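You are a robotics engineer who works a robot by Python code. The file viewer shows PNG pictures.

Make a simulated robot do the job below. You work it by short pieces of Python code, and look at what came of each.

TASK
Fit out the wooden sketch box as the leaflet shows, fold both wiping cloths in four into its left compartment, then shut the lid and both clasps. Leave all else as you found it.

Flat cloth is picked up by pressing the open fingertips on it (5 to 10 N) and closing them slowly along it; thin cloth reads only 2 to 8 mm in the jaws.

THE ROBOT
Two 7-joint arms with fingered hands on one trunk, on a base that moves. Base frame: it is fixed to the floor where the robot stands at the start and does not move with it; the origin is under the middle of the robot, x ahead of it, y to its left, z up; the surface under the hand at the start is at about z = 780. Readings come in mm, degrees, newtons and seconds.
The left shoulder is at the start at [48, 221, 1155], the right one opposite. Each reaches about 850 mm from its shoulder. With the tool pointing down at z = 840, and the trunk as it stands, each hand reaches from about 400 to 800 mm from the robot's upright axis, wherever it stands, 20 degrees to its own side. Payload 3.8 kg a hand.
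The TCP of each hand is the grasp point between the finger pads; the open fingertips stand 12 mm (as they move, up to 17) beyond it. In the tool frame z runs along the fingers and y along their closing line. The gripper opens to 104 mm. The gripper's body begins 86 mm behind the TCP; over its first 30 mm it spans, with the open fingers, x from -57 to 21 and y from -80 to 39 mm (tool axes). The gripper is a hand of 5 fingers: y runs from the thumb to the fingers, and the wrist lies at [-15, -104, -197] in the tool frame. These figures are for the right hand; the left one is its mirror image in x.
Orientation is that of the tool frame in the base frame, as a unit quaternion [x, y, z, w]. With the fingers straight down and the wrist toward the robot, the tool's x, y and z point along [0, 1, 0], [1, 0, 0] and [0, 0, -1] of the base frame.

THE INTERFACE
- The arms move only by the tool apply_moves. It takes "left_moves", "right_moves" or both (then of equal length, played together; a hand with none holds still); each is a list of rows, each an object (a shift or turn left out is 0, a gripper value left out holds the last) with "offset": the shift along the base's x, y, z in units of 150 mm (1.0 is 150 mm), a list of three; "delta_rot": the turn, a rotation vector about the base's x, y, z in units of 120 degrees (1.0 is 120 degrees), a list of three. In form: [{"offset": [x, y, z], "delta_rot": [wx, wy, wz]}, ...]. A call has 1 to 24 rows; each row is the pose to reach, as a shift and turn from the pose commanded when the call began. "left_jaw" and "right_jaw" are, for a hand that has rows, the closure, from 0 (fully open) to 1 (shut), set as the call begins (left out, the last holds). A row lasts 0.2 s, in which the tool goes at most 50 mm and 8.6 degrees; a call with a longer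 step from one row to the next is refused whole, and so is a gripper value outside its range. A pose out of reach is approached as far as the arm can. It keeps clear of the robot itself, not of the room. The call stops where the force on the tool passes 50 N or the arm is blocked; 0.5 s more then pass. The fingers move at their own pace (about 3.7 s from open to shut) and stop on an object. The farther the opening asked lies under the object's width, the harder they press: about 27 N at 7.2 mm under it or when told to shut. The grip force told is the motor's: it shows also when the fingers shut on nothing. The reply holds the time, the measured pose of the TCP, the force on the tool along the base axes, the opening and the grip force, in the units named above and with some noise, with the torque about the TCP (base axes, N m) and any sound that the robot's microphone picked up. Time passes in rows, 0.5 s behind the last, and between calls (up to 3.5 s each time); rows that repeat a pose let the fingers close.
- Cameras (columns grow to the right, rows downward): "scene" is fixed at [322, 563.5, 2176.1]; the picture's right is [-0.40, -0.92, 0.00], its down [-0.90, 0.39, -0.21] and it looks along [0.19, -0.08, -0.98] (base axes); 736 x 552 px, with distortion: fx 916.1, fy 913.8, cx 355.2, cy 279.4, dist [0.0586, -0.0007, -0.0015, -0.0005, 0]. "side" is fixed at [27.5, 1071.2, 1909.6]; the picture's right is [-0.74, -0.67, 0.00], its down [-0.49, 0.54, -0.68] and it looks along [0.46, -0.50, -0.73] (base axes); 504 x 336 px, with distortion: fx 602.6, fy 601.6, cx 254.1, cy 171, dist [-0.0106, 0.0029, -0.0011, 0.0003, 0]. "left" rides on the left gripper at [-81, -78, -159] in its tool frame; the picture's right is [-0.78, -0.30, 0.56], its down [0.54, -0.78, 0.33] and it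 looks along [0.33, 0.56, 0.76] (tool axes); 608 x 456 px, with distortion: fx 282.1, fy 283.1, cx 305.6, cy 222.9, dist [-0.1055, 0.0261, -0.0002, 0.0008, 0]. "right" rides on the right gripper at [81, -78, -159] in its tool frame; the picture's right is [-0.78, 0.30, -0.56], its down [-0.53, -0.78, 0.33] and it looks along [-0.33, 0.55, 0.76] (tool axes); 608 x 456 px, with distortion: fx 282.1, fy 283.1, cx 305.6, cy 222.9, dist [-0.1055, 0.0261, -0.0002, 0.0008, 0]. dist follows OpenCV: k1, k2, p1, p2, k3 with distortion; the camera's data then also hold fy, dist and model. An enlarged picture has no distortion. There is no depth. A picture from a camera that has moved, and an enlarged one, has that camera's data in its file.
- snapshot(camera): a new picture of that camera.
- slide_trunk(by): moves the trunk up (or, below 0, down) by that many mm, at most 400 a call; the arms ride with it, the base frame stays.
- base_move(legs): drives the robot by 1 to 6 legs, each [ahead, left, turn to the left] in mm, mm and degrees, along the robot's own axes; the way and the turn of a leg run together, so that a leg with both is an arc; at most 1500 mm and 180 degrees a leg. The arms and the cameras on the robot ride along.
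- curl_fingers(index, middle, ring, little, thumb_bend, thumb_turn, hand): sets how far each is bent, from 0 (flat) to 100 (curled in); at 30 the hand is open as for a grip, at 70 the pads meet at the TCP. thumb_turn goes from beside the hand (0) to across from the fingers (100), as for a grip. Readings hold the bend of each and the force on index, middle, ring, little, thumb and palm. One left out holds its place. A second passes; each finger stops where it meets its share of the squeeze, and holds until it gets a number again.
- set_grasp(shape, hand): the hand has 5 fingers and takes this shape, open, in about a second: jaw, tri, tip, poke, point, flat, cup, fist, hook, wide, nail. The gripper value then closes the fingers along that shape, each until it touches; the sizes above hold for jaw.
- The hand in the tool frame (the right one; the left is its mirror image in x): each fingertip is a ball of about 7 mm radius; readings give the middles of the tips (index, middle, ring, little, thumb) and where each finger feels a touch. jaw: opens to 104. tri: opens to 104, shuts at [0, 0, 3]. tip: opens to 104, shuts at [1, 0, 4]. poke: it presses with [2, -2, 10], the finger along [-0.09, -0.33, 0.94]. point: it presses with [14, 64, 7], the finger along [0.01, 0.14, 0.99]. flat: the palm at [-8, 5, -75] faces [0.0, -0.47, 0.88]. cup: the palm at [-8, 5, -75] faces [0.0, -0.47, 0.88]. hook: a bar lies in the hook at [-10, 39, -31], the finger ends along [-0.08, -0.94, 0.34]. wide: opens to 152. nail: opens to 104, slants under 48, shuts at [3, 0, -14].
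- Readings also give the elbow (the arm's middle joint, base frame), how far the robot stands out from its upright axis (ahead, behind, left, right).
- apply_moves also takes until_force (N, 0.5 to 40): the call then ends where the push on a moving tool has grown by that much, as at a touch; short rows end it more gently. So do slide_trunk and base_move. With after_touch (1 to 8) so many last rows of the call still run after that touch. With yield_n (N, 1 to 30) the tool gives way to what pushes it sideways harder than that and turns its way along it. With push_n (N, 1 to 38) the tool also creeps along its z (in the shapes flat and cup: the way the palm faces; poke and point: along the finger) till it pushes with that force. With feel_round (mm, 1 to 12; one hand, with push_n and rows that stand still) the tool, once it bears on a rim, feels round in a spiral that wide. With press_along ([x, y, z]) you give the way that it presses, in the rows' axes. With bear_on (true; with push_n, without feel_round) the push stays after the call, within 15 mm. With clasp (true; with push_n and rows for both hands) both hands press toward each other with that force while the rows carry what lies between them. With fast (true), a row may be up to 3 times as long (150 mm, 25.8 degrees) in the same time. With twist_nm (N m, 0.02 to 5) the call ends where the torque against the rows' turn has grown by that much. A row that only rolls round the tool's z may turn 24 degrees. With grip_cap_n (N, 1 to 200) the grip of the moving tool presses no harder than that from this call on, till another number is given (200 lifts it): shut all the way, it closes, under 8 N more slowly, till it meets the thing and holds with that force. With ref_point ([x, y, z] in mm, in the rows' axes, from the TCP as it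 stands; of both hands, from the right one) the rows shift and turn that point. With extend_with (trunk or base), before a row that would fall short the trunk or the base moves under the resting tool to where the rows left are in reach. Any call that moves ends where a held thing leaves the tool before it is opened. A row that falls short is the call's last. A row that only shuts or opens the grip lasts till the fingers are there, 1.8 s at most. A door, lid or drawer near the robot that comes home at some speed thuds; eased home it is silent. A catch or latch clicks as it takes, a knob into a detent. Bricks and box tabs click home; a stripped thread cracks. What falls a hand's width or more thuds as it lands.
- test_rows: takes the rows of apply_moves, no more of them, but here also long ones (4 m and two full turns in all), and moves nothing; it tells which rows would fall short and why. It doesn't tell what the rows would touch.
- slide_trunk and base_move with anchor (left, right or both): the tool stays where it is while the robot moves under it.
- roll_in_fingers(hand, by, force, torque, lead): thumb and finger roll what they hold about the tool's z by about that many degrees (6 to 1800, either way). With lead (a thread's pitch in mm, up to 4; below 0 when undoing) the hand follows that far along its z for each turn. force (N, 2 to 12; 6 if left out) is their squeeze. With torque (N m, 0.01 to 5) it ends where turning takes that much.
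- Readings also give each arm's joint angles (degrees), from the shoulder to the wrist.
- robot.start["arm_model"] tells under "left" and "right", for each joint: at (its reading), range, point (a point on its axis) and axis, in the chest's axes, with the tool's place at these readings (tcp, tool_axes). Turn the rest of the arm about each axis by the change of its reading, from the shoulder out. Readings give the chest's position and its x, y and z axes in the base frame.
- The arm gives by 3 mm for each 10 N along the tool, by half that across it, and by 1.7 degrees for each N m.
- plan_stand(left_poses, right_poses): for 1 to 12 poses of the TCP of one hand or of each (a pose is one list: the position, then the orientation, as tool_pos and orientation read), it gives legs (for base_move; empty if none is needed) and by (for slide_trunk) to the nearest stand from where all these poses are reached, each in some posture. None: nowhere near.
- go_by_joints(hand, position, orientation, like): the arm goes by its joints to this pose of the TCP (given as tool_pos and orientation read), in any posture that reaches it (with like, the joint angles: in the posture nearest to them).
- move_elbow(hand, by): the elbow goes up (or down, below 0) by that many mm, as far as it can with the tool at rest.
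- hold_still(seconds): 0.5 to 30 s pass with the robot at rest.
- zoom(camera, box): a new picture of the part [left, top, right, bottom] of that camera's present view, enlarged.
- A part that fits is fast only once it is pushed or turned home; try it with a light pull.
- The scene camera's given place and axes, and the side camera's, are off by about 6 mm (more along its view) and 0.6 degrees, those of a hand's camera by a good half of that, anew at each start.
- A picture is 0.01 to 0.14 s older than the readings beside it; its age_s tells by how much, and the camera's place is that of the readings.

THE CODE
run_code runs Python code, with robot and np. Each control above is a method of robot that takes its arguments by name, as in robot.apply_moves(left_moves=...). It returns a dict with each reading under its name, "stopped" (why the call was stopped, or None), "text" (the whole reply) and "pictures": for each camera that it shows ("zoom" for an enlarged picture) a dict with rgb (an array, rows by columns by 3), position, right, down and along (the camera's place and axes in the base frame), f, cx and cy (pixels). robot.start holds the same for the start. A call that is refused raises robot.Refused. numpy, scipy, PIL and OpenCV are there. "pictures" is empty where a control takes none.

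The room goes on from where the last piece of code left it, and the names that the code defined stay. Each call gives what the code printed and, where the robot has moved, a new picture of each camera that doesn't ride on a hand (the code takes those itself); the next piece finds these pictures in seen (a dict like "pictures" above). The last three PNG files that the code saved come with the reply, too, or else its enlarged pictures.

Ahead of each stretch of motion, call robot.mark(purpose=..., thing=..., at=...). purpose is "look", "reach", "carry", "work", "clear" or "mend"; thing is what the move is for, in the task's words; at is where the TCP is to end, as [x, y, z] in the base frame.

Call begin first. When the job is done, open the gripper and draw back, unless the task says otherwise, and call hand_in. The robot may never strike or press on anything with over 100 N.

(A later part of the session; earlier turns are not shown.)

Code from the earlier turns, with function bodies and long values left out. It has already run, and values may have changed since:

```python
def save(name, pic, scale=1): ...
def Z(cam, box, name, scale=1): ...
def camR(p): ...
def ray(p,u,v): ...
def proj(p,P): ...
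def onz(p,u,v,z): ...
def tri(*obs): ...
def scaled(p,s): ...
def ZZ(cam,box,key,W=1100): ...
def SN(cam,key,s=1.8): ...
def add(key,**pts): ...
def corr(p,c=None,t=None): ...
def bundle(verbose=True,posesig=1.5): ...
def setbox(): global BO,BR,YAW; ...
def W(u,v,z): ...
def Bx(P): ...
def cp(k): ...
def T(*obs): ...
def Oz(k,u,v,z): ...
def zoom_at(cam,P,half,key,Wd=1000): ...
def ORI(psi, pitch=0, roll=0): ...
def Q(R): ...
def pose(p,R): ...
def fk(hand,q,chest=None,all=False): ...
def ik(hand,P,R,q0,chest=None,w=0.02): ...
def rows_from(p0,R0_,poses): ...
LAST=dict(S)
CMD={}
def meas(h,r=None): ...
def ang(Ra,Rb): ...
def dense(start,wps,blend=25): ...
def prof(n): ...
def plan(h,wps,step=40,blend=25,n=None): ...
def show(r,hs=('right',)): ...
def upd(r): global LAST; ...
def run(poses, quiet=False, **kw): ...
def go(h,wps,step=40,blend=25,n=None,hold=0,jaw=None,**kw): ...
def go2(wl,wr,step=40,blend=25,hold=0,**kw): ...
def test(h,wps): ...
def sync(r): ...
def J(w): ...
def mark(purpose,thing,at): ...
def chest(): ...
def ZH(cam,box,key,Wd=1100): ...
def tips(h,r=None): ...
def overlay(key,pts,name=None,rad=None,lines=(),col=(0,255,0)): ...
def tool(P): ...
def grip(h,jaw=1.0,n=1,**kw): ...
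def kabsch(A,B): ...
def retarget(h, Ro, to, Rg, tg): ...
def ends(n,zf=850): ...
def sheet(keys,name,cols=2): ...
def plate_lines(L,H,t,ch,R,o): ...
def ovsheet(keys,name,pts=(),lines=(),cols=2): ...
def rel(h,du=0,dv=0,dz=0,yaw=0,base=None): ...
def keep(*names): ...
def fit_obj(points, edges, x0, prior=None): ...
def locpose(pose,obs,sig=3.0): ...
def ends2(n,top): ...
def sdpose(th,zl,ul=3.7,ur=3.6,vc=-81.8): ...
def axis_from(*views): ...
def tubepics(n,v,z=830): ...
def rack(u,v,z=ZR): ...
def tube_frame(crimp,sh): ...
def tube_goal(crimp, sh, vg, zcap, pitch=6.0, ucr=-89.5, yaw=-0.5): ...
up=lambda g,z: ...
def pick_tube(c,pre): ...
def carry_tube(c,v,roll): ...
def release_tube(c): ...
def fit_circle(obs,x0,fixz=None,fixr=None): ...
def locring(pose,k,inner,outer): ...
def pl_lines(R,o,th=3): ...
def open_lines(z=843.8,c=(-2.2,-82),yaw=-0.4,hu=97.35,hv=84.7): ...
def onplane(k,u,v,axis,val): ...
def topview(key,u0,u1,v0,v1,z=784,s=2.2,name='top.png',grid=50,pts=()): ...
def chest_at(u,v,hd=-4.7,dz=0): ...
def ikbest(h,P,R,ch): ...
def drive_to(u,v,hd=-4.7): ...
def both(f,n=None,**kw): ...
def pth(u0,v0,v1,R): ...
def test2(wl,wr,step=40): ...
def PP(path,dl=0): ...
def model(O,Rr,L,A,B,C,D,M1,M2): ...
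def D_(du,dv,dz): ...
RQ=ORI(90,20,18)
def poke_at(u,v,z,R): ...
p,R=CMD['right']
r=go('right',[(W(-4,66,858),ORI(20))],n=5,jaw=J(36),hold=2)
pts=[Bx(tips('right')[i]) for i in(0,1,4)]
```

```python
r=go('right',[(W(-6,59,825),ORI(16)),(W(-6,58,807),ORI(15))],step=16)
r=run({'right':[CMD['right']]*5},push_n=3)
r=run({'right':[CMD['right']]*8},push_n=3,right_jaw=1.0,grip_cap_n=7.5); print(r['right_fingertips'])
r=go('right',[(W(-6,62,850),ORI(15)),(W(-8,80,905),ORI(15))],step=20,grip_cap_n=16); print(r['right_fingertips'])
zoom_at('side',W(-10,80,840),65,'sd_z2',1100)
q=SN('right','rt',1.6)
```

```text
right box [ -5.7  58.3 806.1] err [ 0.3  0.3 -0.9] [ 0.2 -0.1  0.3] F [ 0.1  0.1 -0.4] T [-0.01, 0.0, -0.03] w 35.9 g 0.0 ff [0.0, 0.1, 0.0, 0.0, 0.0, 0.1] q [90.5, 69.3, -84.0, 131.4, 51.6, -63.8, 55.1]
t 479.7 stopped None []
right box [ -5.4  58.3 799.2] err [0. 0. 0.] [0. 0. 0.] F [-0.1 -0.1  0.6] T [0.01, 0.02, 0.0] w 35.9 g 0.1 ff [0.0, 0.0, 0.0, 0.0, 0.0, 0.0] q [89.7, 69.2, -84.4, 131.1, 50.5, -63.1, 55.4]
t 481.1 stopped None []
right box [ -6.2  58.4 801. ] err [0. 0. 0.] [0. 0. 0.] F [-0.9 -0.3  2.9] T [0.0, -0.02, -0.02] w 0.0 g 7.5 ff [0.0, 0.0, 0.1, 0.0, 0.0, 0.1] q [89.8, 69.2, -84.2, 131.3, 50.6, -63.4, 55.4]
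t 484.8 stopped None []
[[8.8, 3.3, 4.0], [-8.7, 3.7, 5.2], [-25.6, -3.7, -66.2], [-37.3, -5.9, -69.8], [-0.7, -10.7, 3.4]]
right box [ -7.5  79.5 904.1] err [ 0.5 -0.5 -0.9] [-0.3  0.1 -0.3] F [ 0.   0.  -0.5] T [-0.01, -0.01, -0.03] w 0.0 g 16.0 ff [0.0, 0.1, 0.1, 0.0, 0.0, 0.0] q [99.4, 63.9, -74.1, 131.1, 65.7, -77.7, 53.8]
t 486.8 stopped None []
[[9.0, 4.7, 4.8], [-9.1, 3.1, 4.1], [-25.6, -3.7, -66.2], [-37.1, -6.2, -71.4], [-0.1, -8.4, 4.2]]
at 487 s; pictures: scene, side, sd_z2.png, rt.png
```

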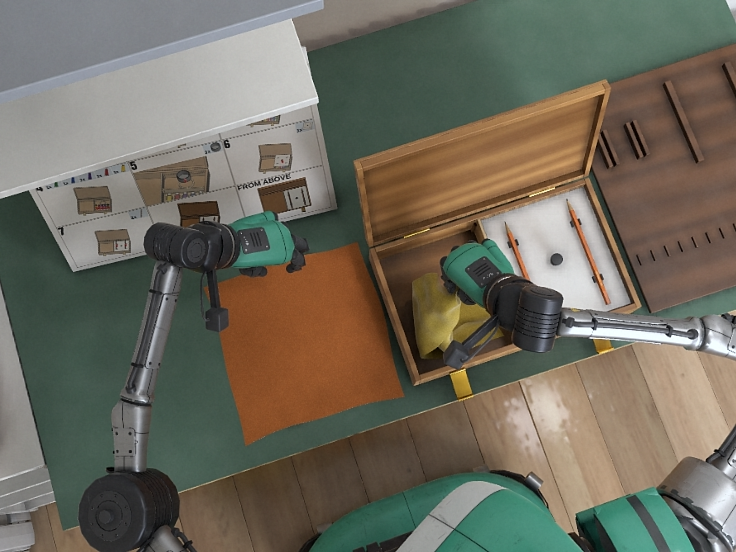

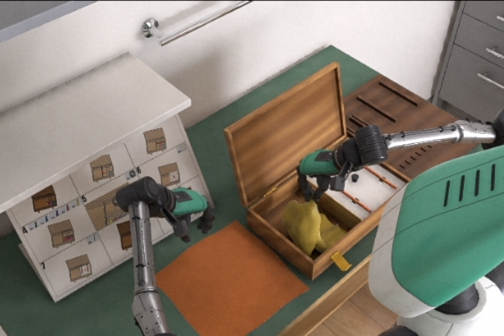

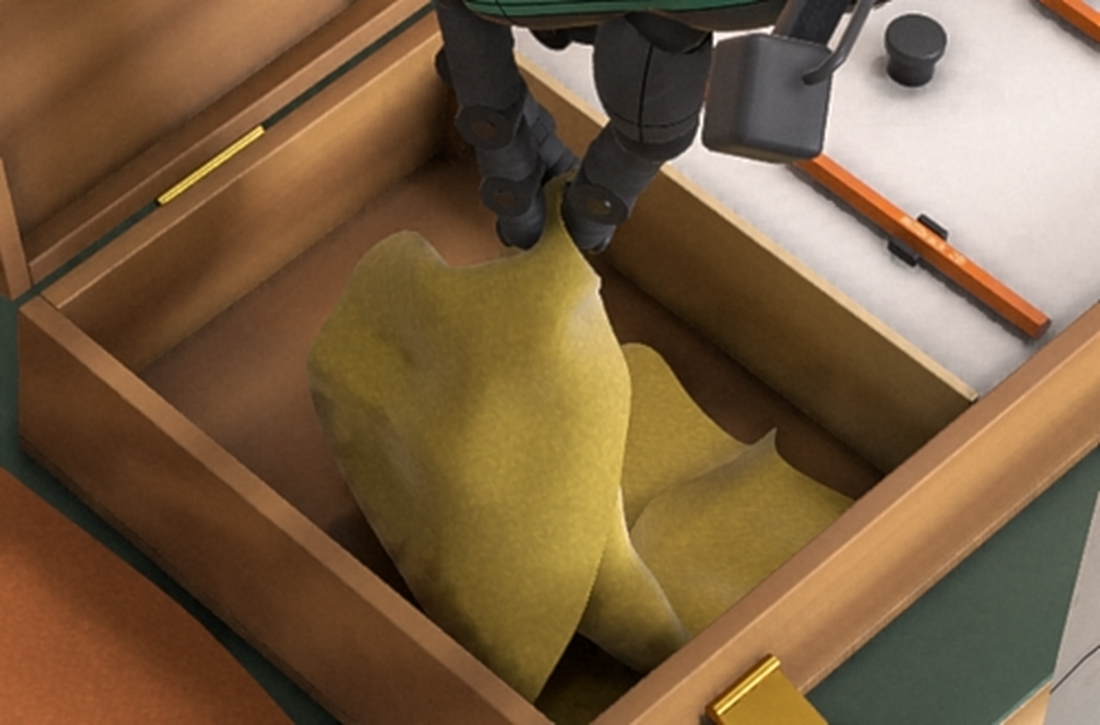

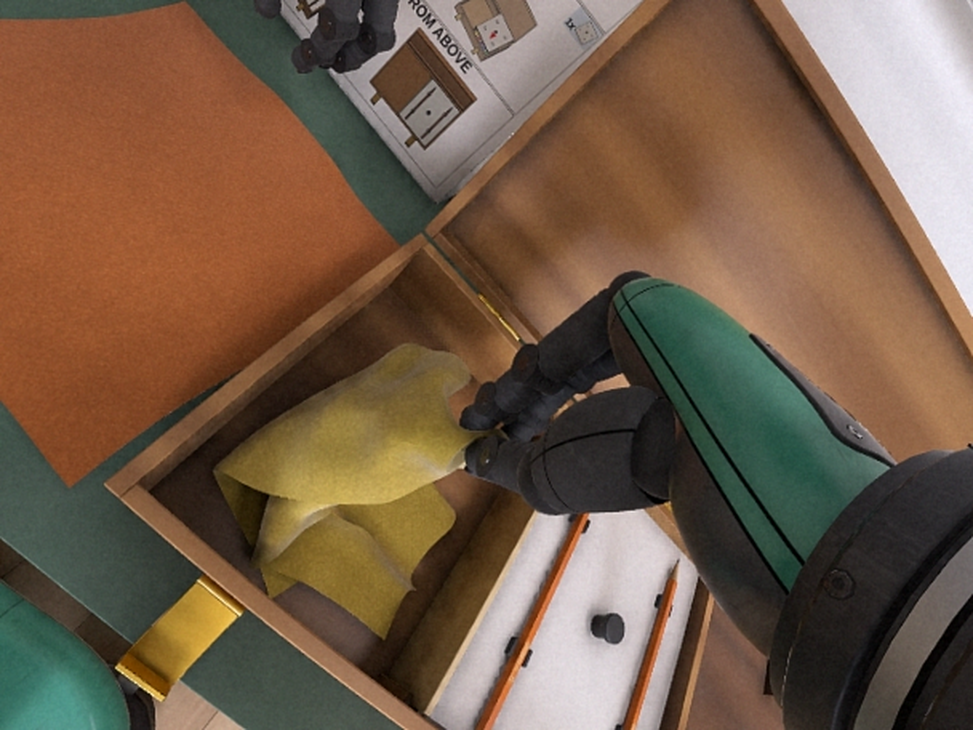

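```python
print(CMD)
print(SN('side','s0',2)); print(SN('scene','c0',1.5))
```

```text
{'left': (array([653.6, 571.2, 870. ]), array([[ 1. , -0.1, -0. ],
       [-0.1, -1. , -0. ],
       [ 0. ,  0. , -1. ]])), 'right': (array([508.2, 340.3, 905. ]), array([[-0.2,  1. ,  0. ],
       [ 1. ,  0.2,  0. ],
       [ 0. ,  0. , -1. ]]))}
{'position': array([  27.5, 1071.2, 1909.6]), 'right': array([-0.7, -0.7,  0. ]), 'down': array([-0.5,  0.5, -0.7]), 'along': array([ 0.5, -0.5, -0.7]), 'f': 1205.2, 'cx': 508.7, 'cy': 342.5, 'fy': 1203.2, 'dist': array([-0.,  0., -0.,  0.,  0.]), 'model': 'radial', 'age_s': 0.105, 'rgb': array([[[ 34,  35,  34],
        [ 33,  34,  33],
        [ 32,  32,  32],
        ...,
        [ 26,  24,  23],
        [ 25,  23,  22],
        [ 25,  23,  22]],

       [[ 59,  59,  59],
        [ 58,  59,  58],
        [ 57,  57,  57],
        ...,
        [ 49,  46,  45],
        [ 47,  45,  44],
        [ 47,  45,  44]],

       [[102, 101, 102],
        [102, 101, 102],
        [101, 100, 100],
        ...,
        [ 88,  85,  84],
        [ 86,  84,  82],
        [ 86,  82,  81]],

       ...,

       [[156, 150, 142],
        [155, 150, 142],
        [157, 149, 143],
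        ...,
        [255, 255, 255],
        [255, 254, 255],
        [255, 254, 255]],

       [[157, 151, 143],
        [157, 151, 143],
        [157, 150, 144],
        ...,
        [255, 254, 254],
        [255, 255, 255],
        [255, 255, 255]],

       [[157, 152, 144],
        [157, 151, 144],
        [157, 150, 144],
        ...,
        [255, 254, 254],
        [255, 255, 255],
        [255, 255, 255]]], shape=(672, 1008, 3), dtype=uint8), 'cam': 'side'}
{'position': array([ 322. ,  563.5, 2176.1]), 'right': array([-0.4, -0.9,  0. ]), 'down': array([-0.9,  0.4, -0.2]), 'along': array([ 0.2, -0.1, -1. ]), 'f': 1374.15, 'cx': 533.05, 'cy': 419.34999999999997, 'fy': 1370.6999999999998, 'dist': array([ 0.1, -0. , -0. , -0. ,  0. ]), 'model': 'radial', 'age_s': 0.084, 'rgb': array([[[127, 131, 134],
        [127, 130, 134],
        [126, 129, 134],
        ...,
        [222, 227, 232],
        [222, 228, 232],
        [223, 228, 232]],

       [[127, 131, 135],
        [127, 130, 134],
        [125, 128, 133],
        ...,
        [223, 227, 233],
        [223, 228, 233],
        [224, 228, 233]],

       [[127, 131, 135],
        [126, 129, 133],
        [124, 127, 131],
        ...,
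        [224, 227, 233],
        [224, 227, 233],
        [224, 226, 233]],

       ...,

       [[169, 171, 171],
        [174, 175, 176],
        [181, 181, 183],
        ...,
        [138, 132, 131],
        [164, 155, 149],
        [179, 167, 157]],

       [[161, 161, 161],
        [162, 161, 163],
        [160, 159, 161],
        ...,
        [150, 142, 135],
        [176, 162, 151],
        [189, 172, 157]],

       [[151, 149, 150],
        [147, 145, 147],
        [137, 135, 137],
        ...,
        [152, 142, 132],
        [179, 164, 150],
        [194, 175, 158]]], shape=(828, 1104, 3), dtype=uint8), 'cam': 'scene'}
at 488 s; pictures: s0.png, c0.png
```

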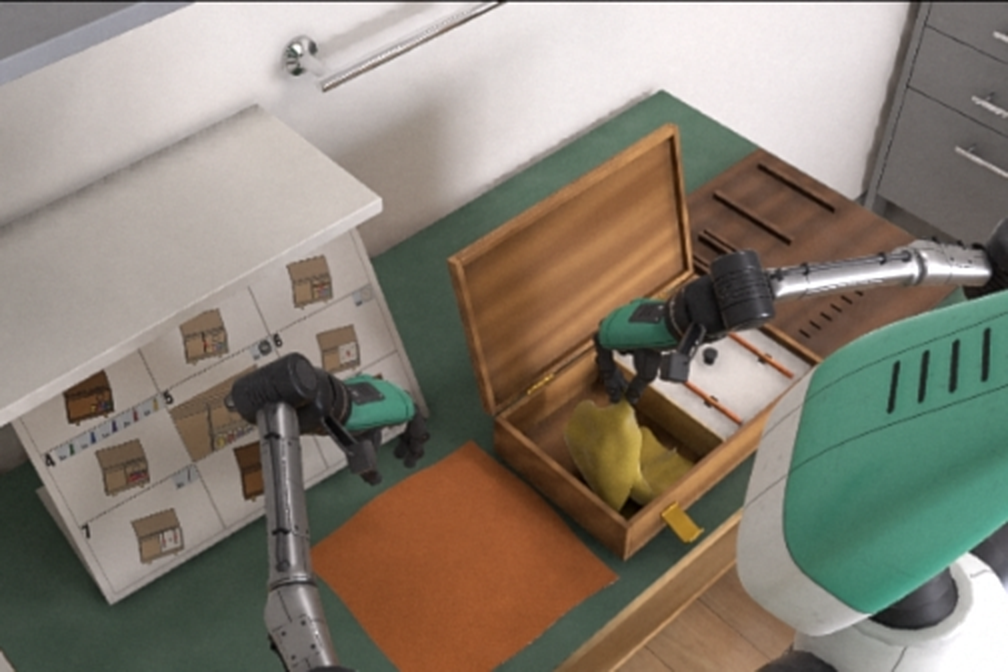

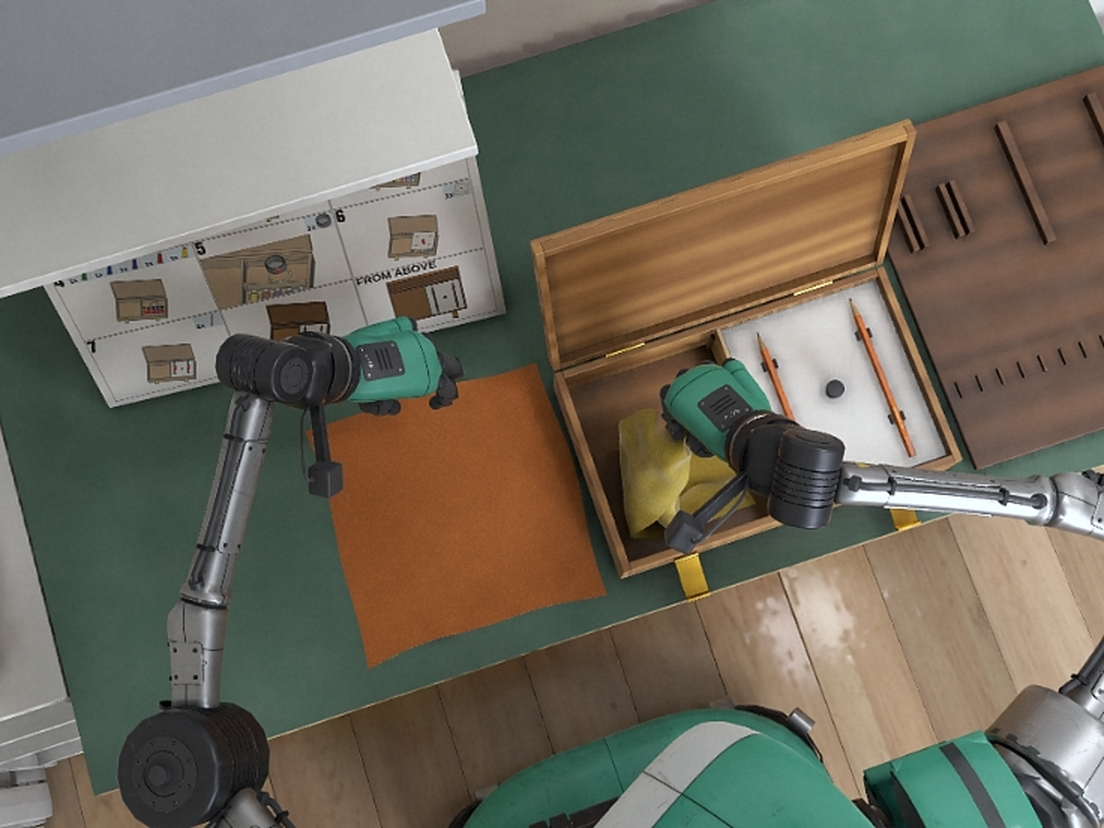

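```python
for dz in (0,100,150,200):
    for bv in (220,400):
        ch=chest_at(-494,bv,-4.1,dz)
        out=[]
        for (h,P,R) in [('right',W(-8,80,1150),ORI(15)),('right',W(0,bv+100,1180),ORI(15)),('right',W(0,bv+100,1180),ORI(60)),('right',W(-90,bv+180,1080),ORI(90)),('right',W(-130,bv+180,830),ORI(90)),('left',W(100,bv+180,1080),ORI(-90)),('left',W(100,bv+180,820),ORI(-90))]:
            q,e=ikbest(h,P,R,ch); out.append(round(e))
        print(dz,bv,out)
```

```text
0 220 [0, 0, 0, 0, 0, 0, 0]
0 400 [0, 0, 0, 0, 0, 0, 0]
100 220 [0, 0, 0, 0, 0, 0, 0]
100 400 [0, 0, 0, 0, 0, 0, 0]
150 220 [0, 0, 0, 0, 0, 0, 0]
150 400 [0, 0, 0, 0, 0, 0, 0]
200 220 [0, 0, 0, 0, 0, 0, 0]
200 400 [0, 0, 0, 0, 0, 0, 0]
at 488 s; pictures: none, as the robot has not moved
```

```python
mark('mend','yellow wiping cloth',W(-20,85,1165))
r=robot.slide_trunk(by=130); sync(r); show(r,('left','right'))
r=go('right',[(W(-20,85,1165),ORI(15))],step=28,hold=3)
print(r['right_fingertips'])
zoom_at('side',W(-20,85,1030),130,'s1',1000); SN('left','l1',1.6); SN('right','r1',1.6); keep('s1.png','l1.png','r1.png')
```

```text
left box [117.9 321.5 998.2] err [0. 0. 0.] [0. 0. 0.] F [ 0.  -0.2  0.1] T [0.01, -0.02, -0.01] w 26.5 g 0.0 ff [0.0, 0.0, 0.0, 0.0, 0.0, 0.0] q [76.4, 13.2, -37.4, 46.2, 77.1, -94.4, -67.6]
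right box [  -7.4   79.5 1032. ] err [0. 0. 0.] [0. 0. 0.] F [-0.1 -0.4 -0.3] T [0.03, -0.01, 0.01] w 0.0 g 16.0 ff [0.1, 0.1, 0.1, 0.1, 0.0, 0.1] q [65.6, 52.7, -50.7, 121.8, 55.5, -85.3, 43.2]
t 489.9 stopped None []
right box [ -20.2   85.1 1167. ] err [-0.2  0.1  2. ] [0.1 0.2 0.1] F [ 0.1 -0.1 -0.5] T [0.02, 0.0, -0.01] w 0.0 g 15.7 ff [0.0, 0.0, 0.0, 0.1, 0.0, 0.0] q [81.8, 44.8, -43.5, 115.4, 67.5, -101.8, 41.7]
t 492.1 stopped None []
[[9.0, 4.7, 4.8], [-9.1, 3.1, 4.1], [-25.6, -3.7, -66.2], [-37.1, -6.2, -71.4], [-0.1, -8.4, 4.2]]
at 492 s; pictures: scene, side, s1.png, l1.png, r1.png
```

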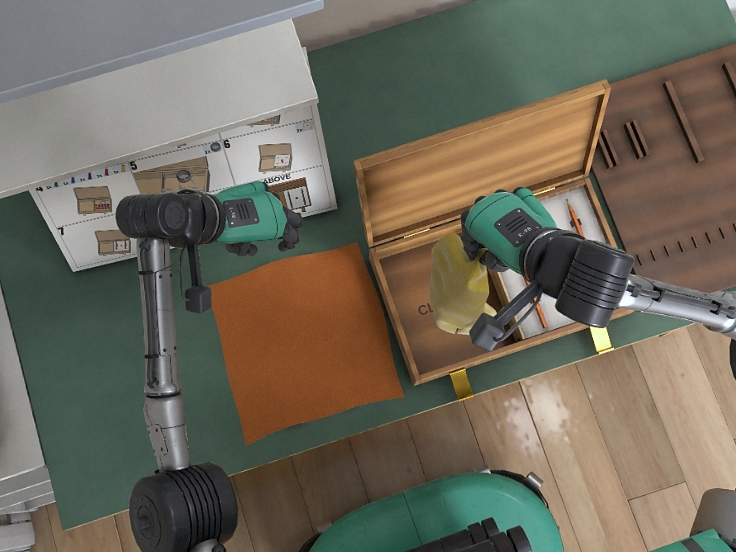

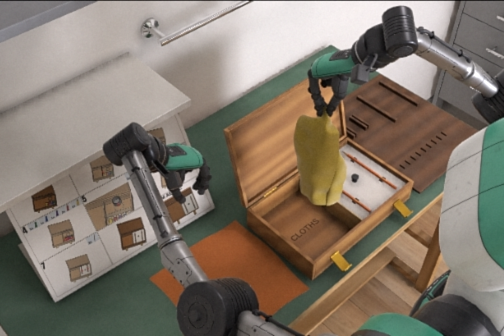

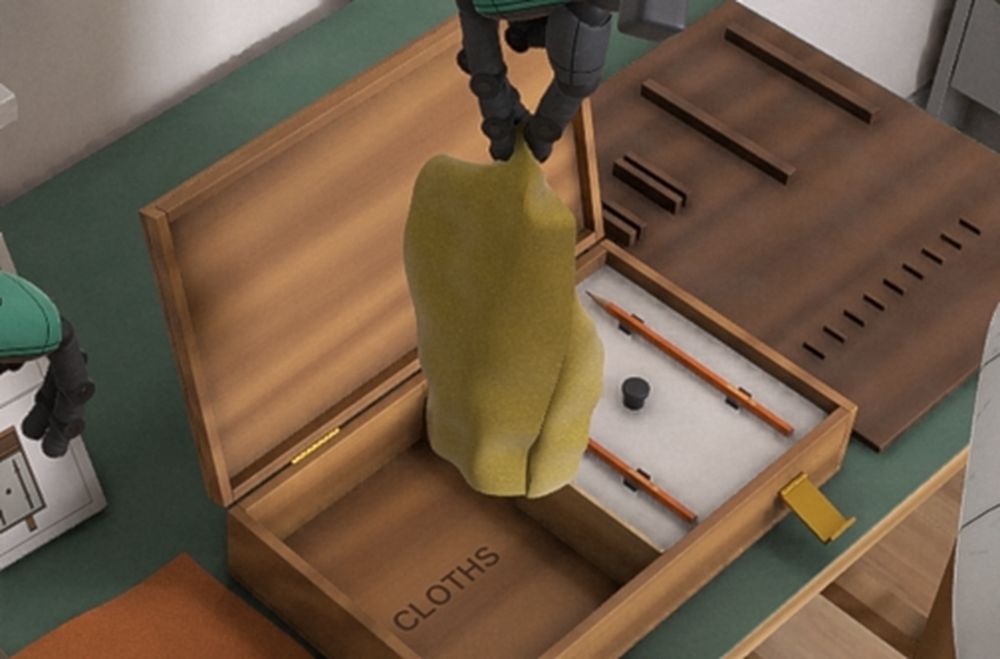

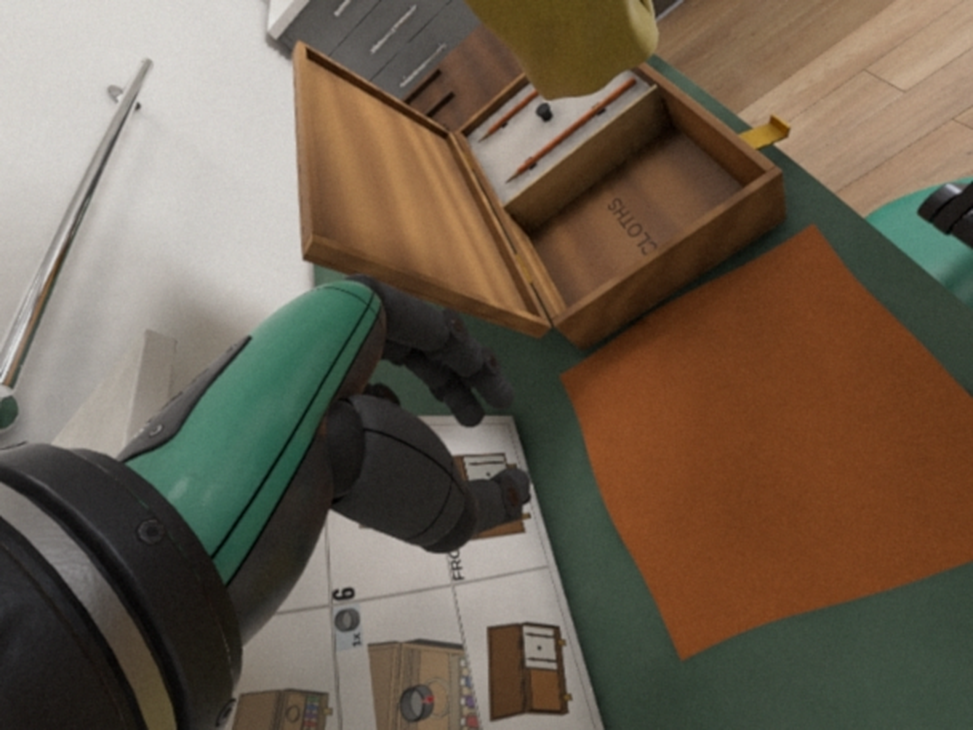

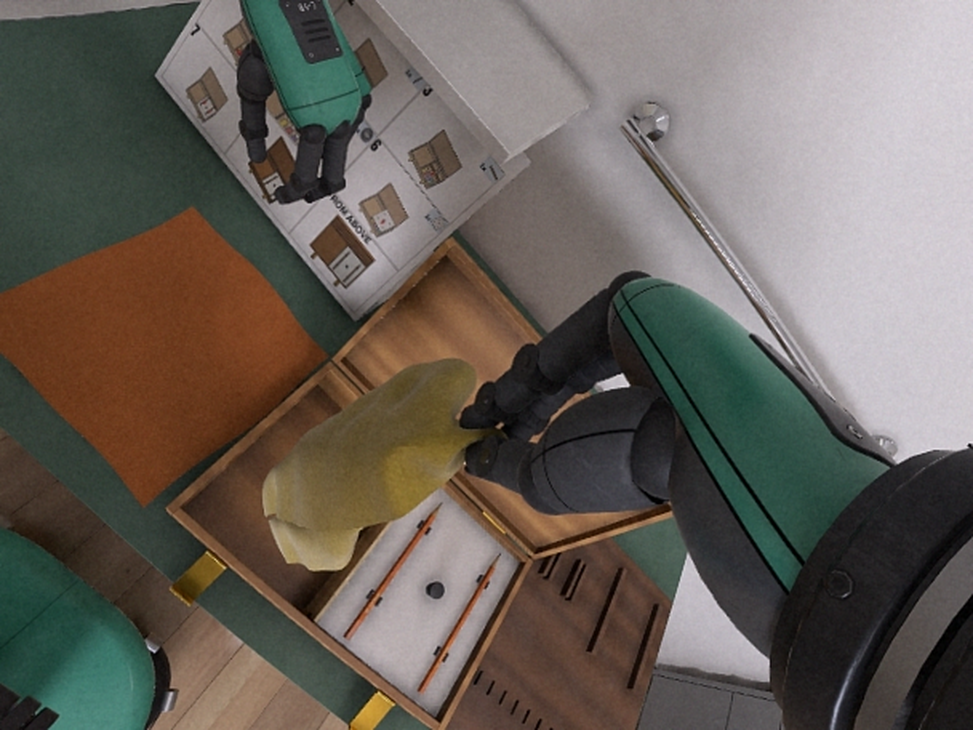

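```python
zoom_at('side',W(-20,95,1050),62,'s1',1100); zoom_at('scene',W(-20,100,1050),85,'c1',1100); ZH('right',[140,190,340,380],'r1_z',1000); keep('s1.png','c1.png','r1_z.png')
```

```text
at 492 s; pictures: s1.png, c1.png, r1_z.png
```

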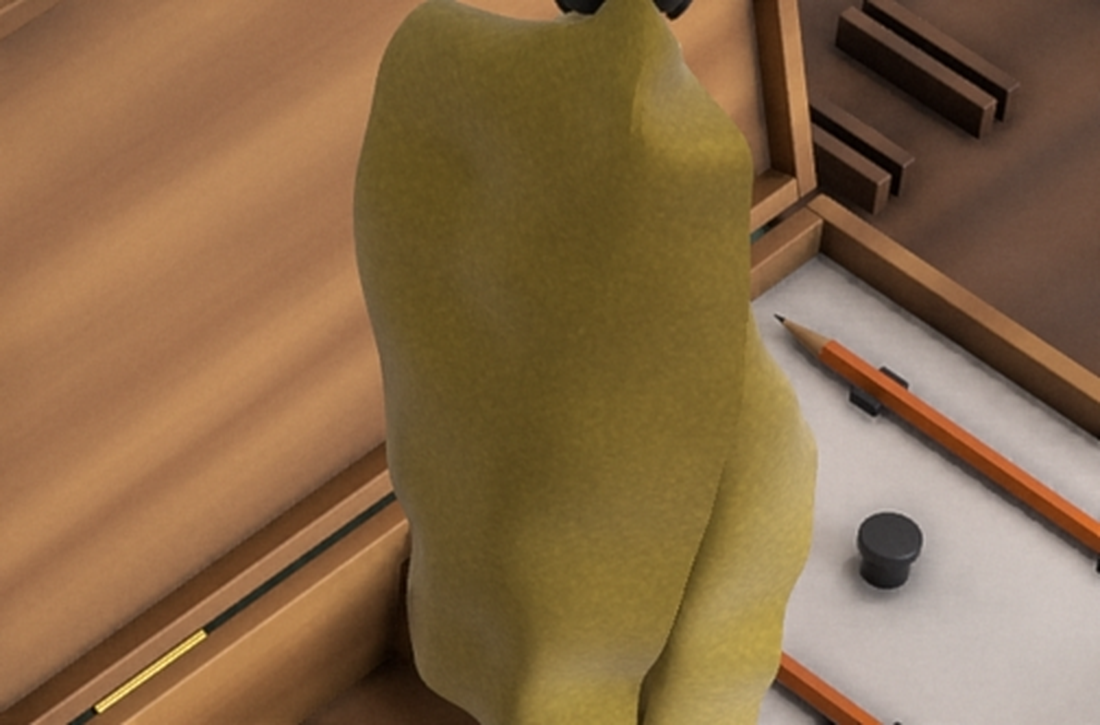

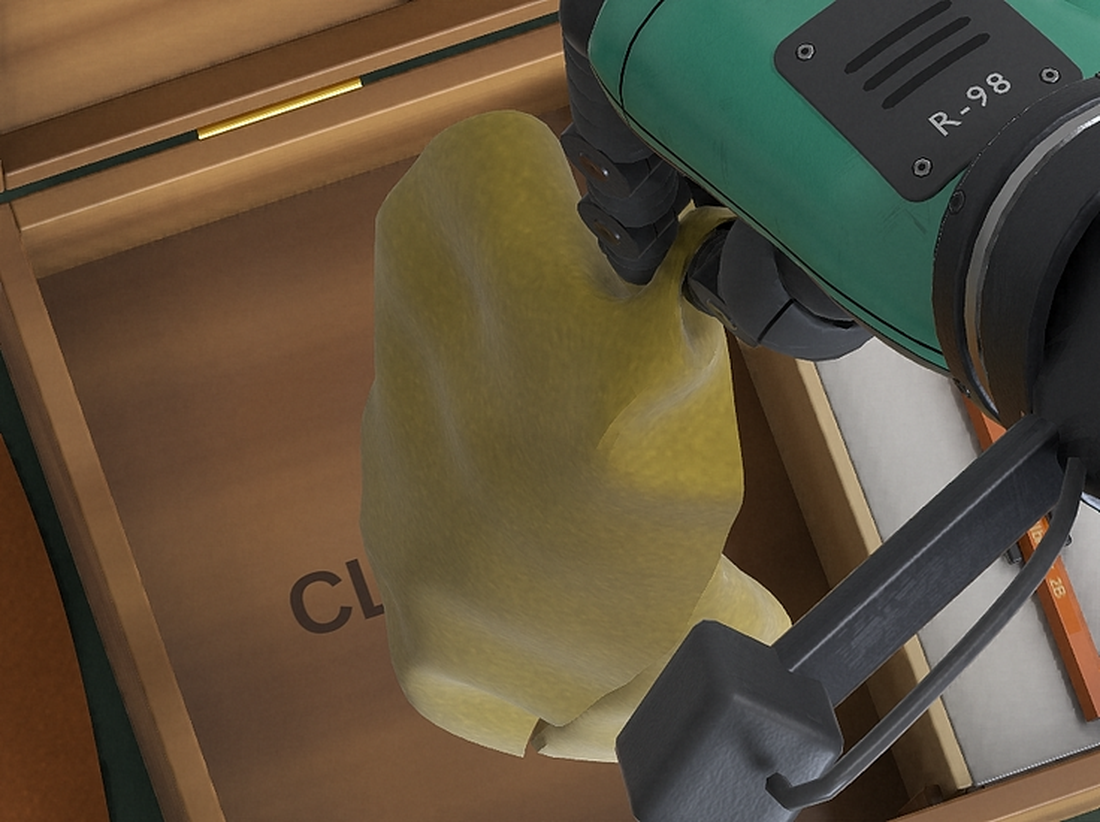

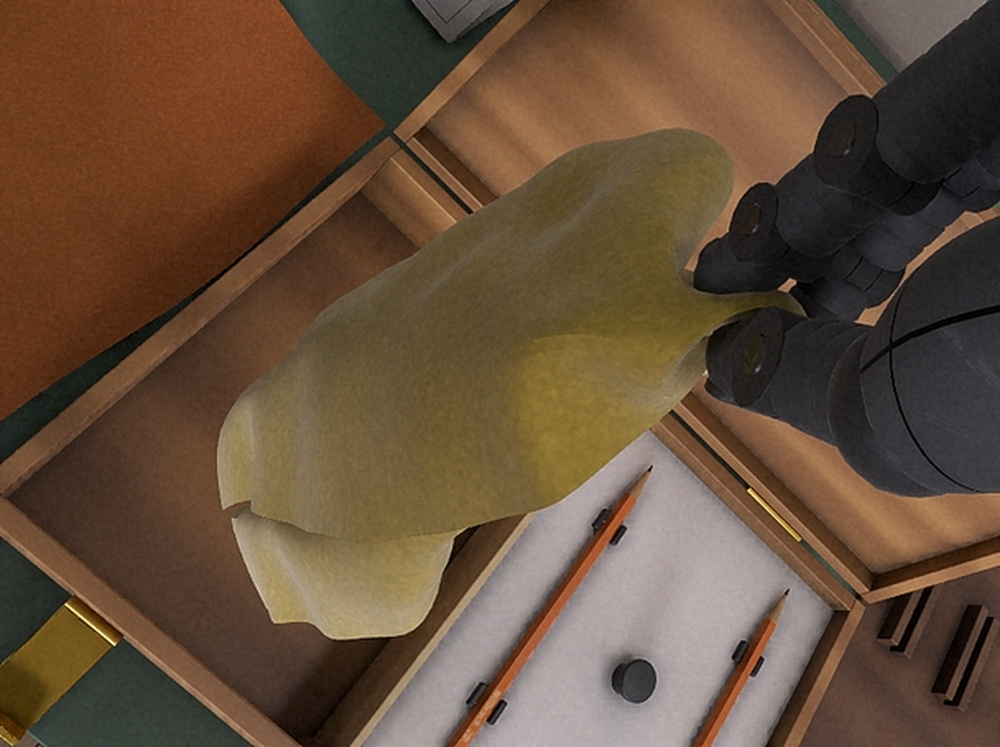

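```python
zoom_at('side',W(-20,95,1000),62,'s2',1100); ZH('left',[270,0,450,110],'l1_z',1100); keep('s2.png','l1_z.png')
print(T(('r1_z',226,511),('c1',527,755)))
print(T(('r1_z',232,518),('c1',540,755)))
print(T(('r1_z',720,150),('c1',510,112),('s1',440,2)))
```

```text
(array([-67.7, 109.9, 926.6]), [0.4, 0.4])
(array([-67.8, 106.5, 922.4]), [0.1, 0.1])
(array([  18.5,  103.9, 1142.3]), [1.1, 1.4, 1.4])
at 492 s; pictures: s2.png, l1_z.png
```

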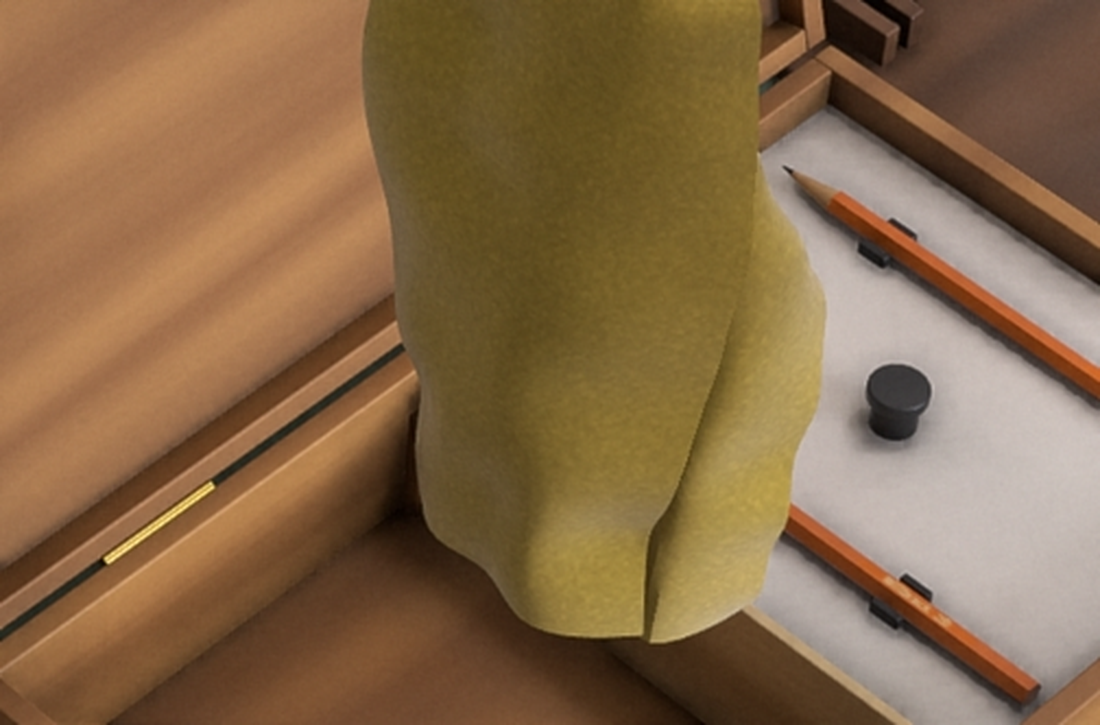

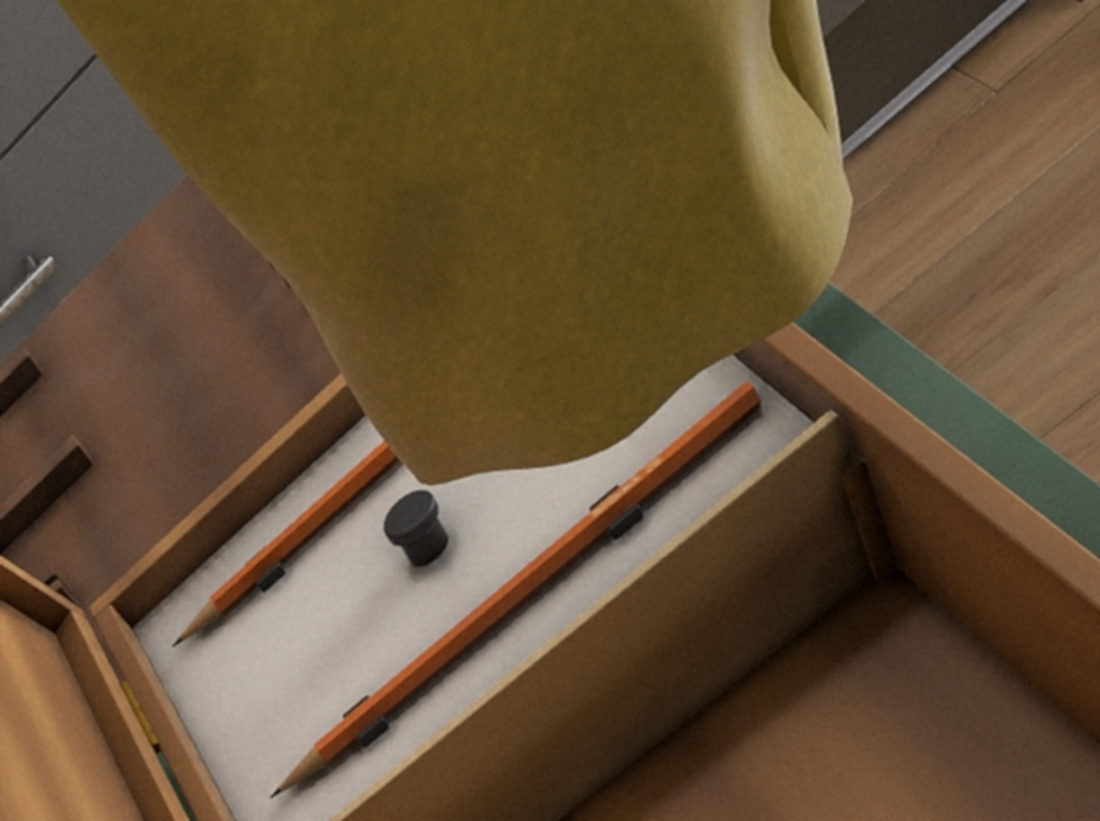

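```python
test('right',[(W(-10,130,1165),ORI(-60))])
test('right',[(W(-10,130,1165),ORI(-90))])
```

```text
every row is in reach
right fingertips at the last pose, as now bent (base frame): [[520.0, 390.0, 1161.0], [503.0, 384.0, 1162.0], [486.0, 383.0, 1232.0], [474.0, 380.0, 1237.0], [507.0, 398.0, 1162.0]]
every row is in reach
right fingertips at the last pose, as now bent (base frame): [[519.0, 385.0, 1161.0], [501.0, 388.0, 1162.0], [485.0, 397.0, 1232.0], [473.0, 399.0, 1237.0], [511.0, 399.0, 1162.0]]
at 492 s; pictures: scene, side
```

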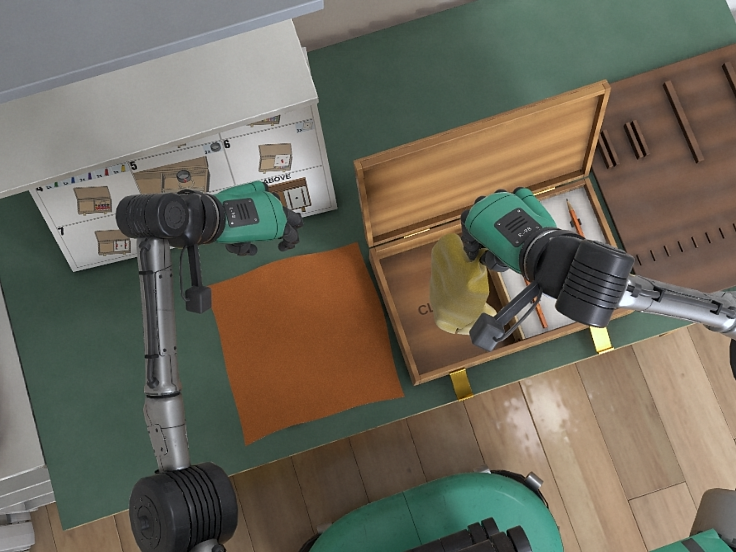

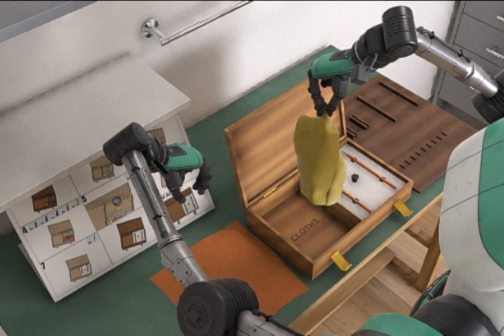

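```python
mark('mend','yellow wiping cloth',W(-10,110,1165))
r=go('right',[(W(-10,110,1165),ORI(-75))],step=22,hold=3)
zoom_at('side',W(-10,110,1080),70,'s1',1100); zoom_at('side',W(-10,110,980),70,'s2',1100); SN('left','l1',1.6); keep('s1.png','s2.png','l1.png')
```

```text
right box [ -10.4  110.5 1166.7] err [-0.4  0.5  1.7] [ 0.  -0.3  0. ] F [ 0.2 -0.1 -0.3] T [-0.01, 0.02, -0.02] w 0.0 g 16.1 ff [0.0, 0.1, 0.0, 0.0, 0.0, 0.1] q [132.5, 20.5, -107.8, 89.0, 97.9, -114.6, 132.6]
t 498.3 stopped None []
at 498 s; pictures: scene, side, s1.png, s2.png, l1.png
```

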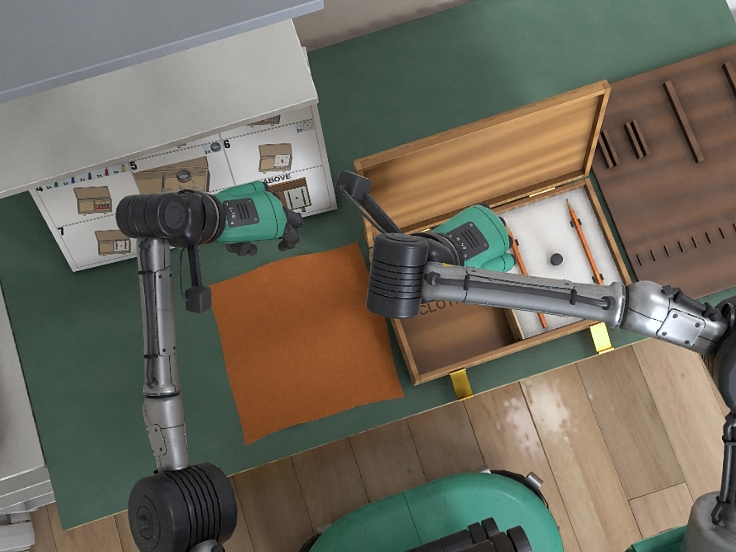

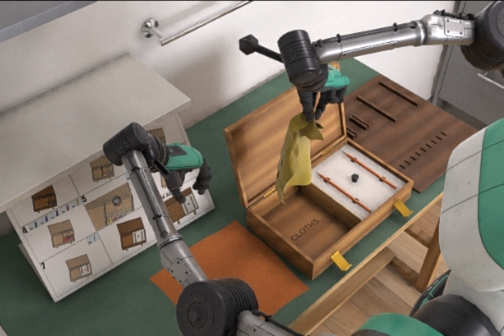

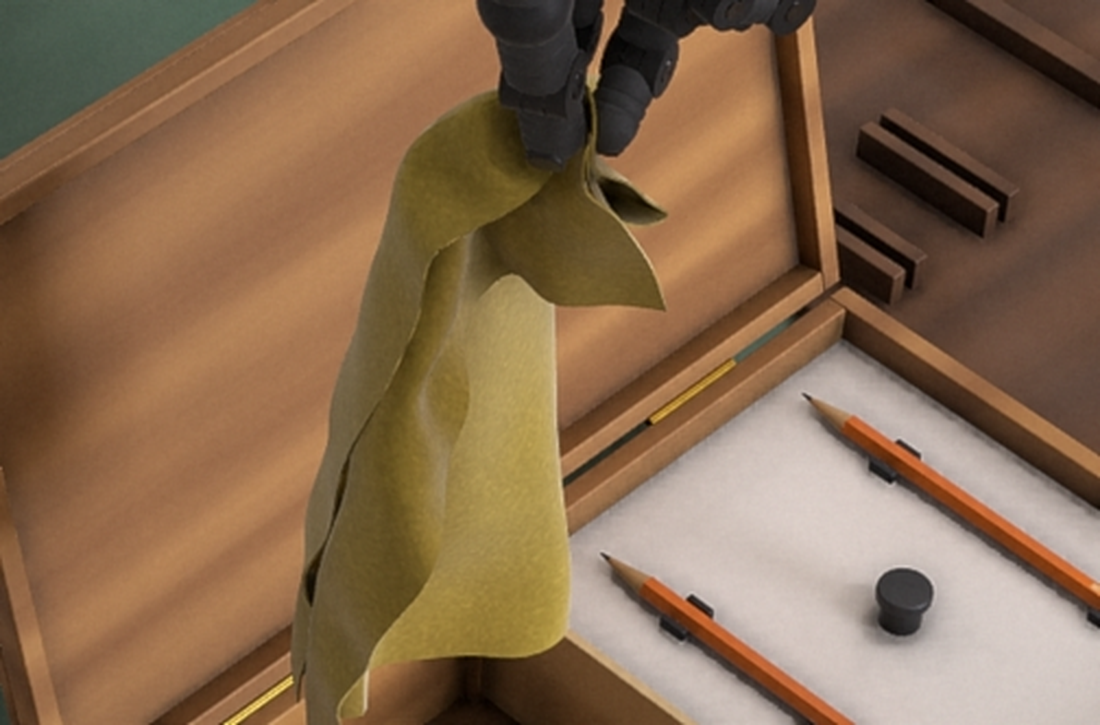

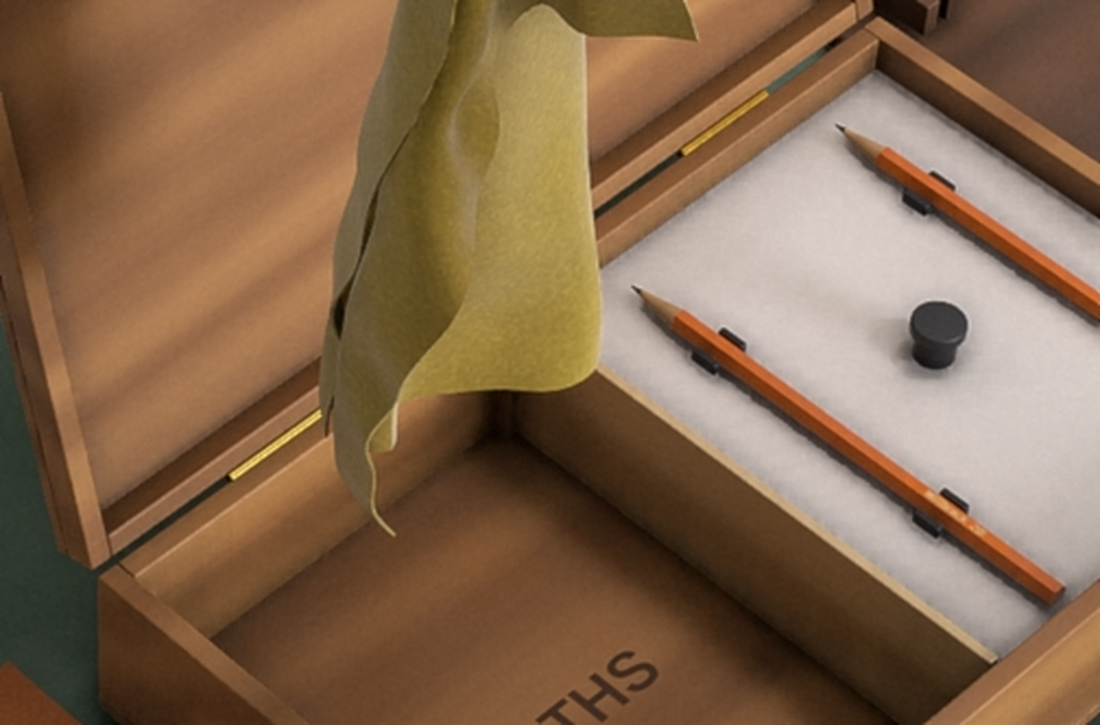

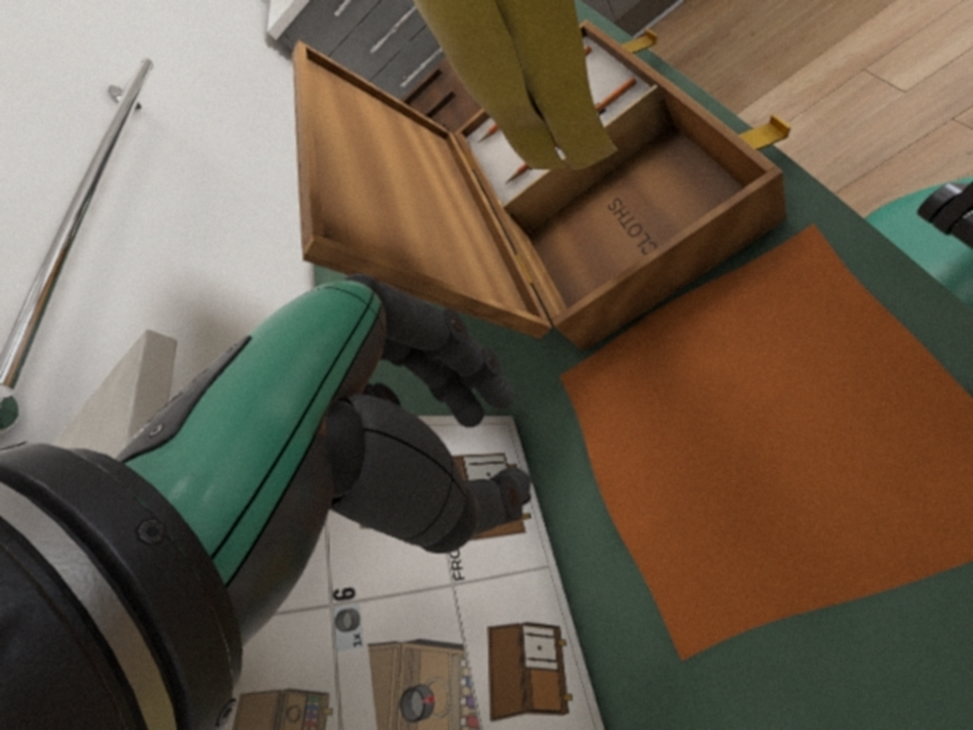

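```python
ZH('left',[250,0,420,127],'l2_z',1000); ZH('right',[140,190,340,380],'r2_z',1000); zoom_at('side',W(-10,130,1020),100,'s3',1200); keep('l2_z.png','r2_z.png','s3.png')
```

```text
at 498 s; pictures: l2_z.png, r2_z.png, s3.png
```

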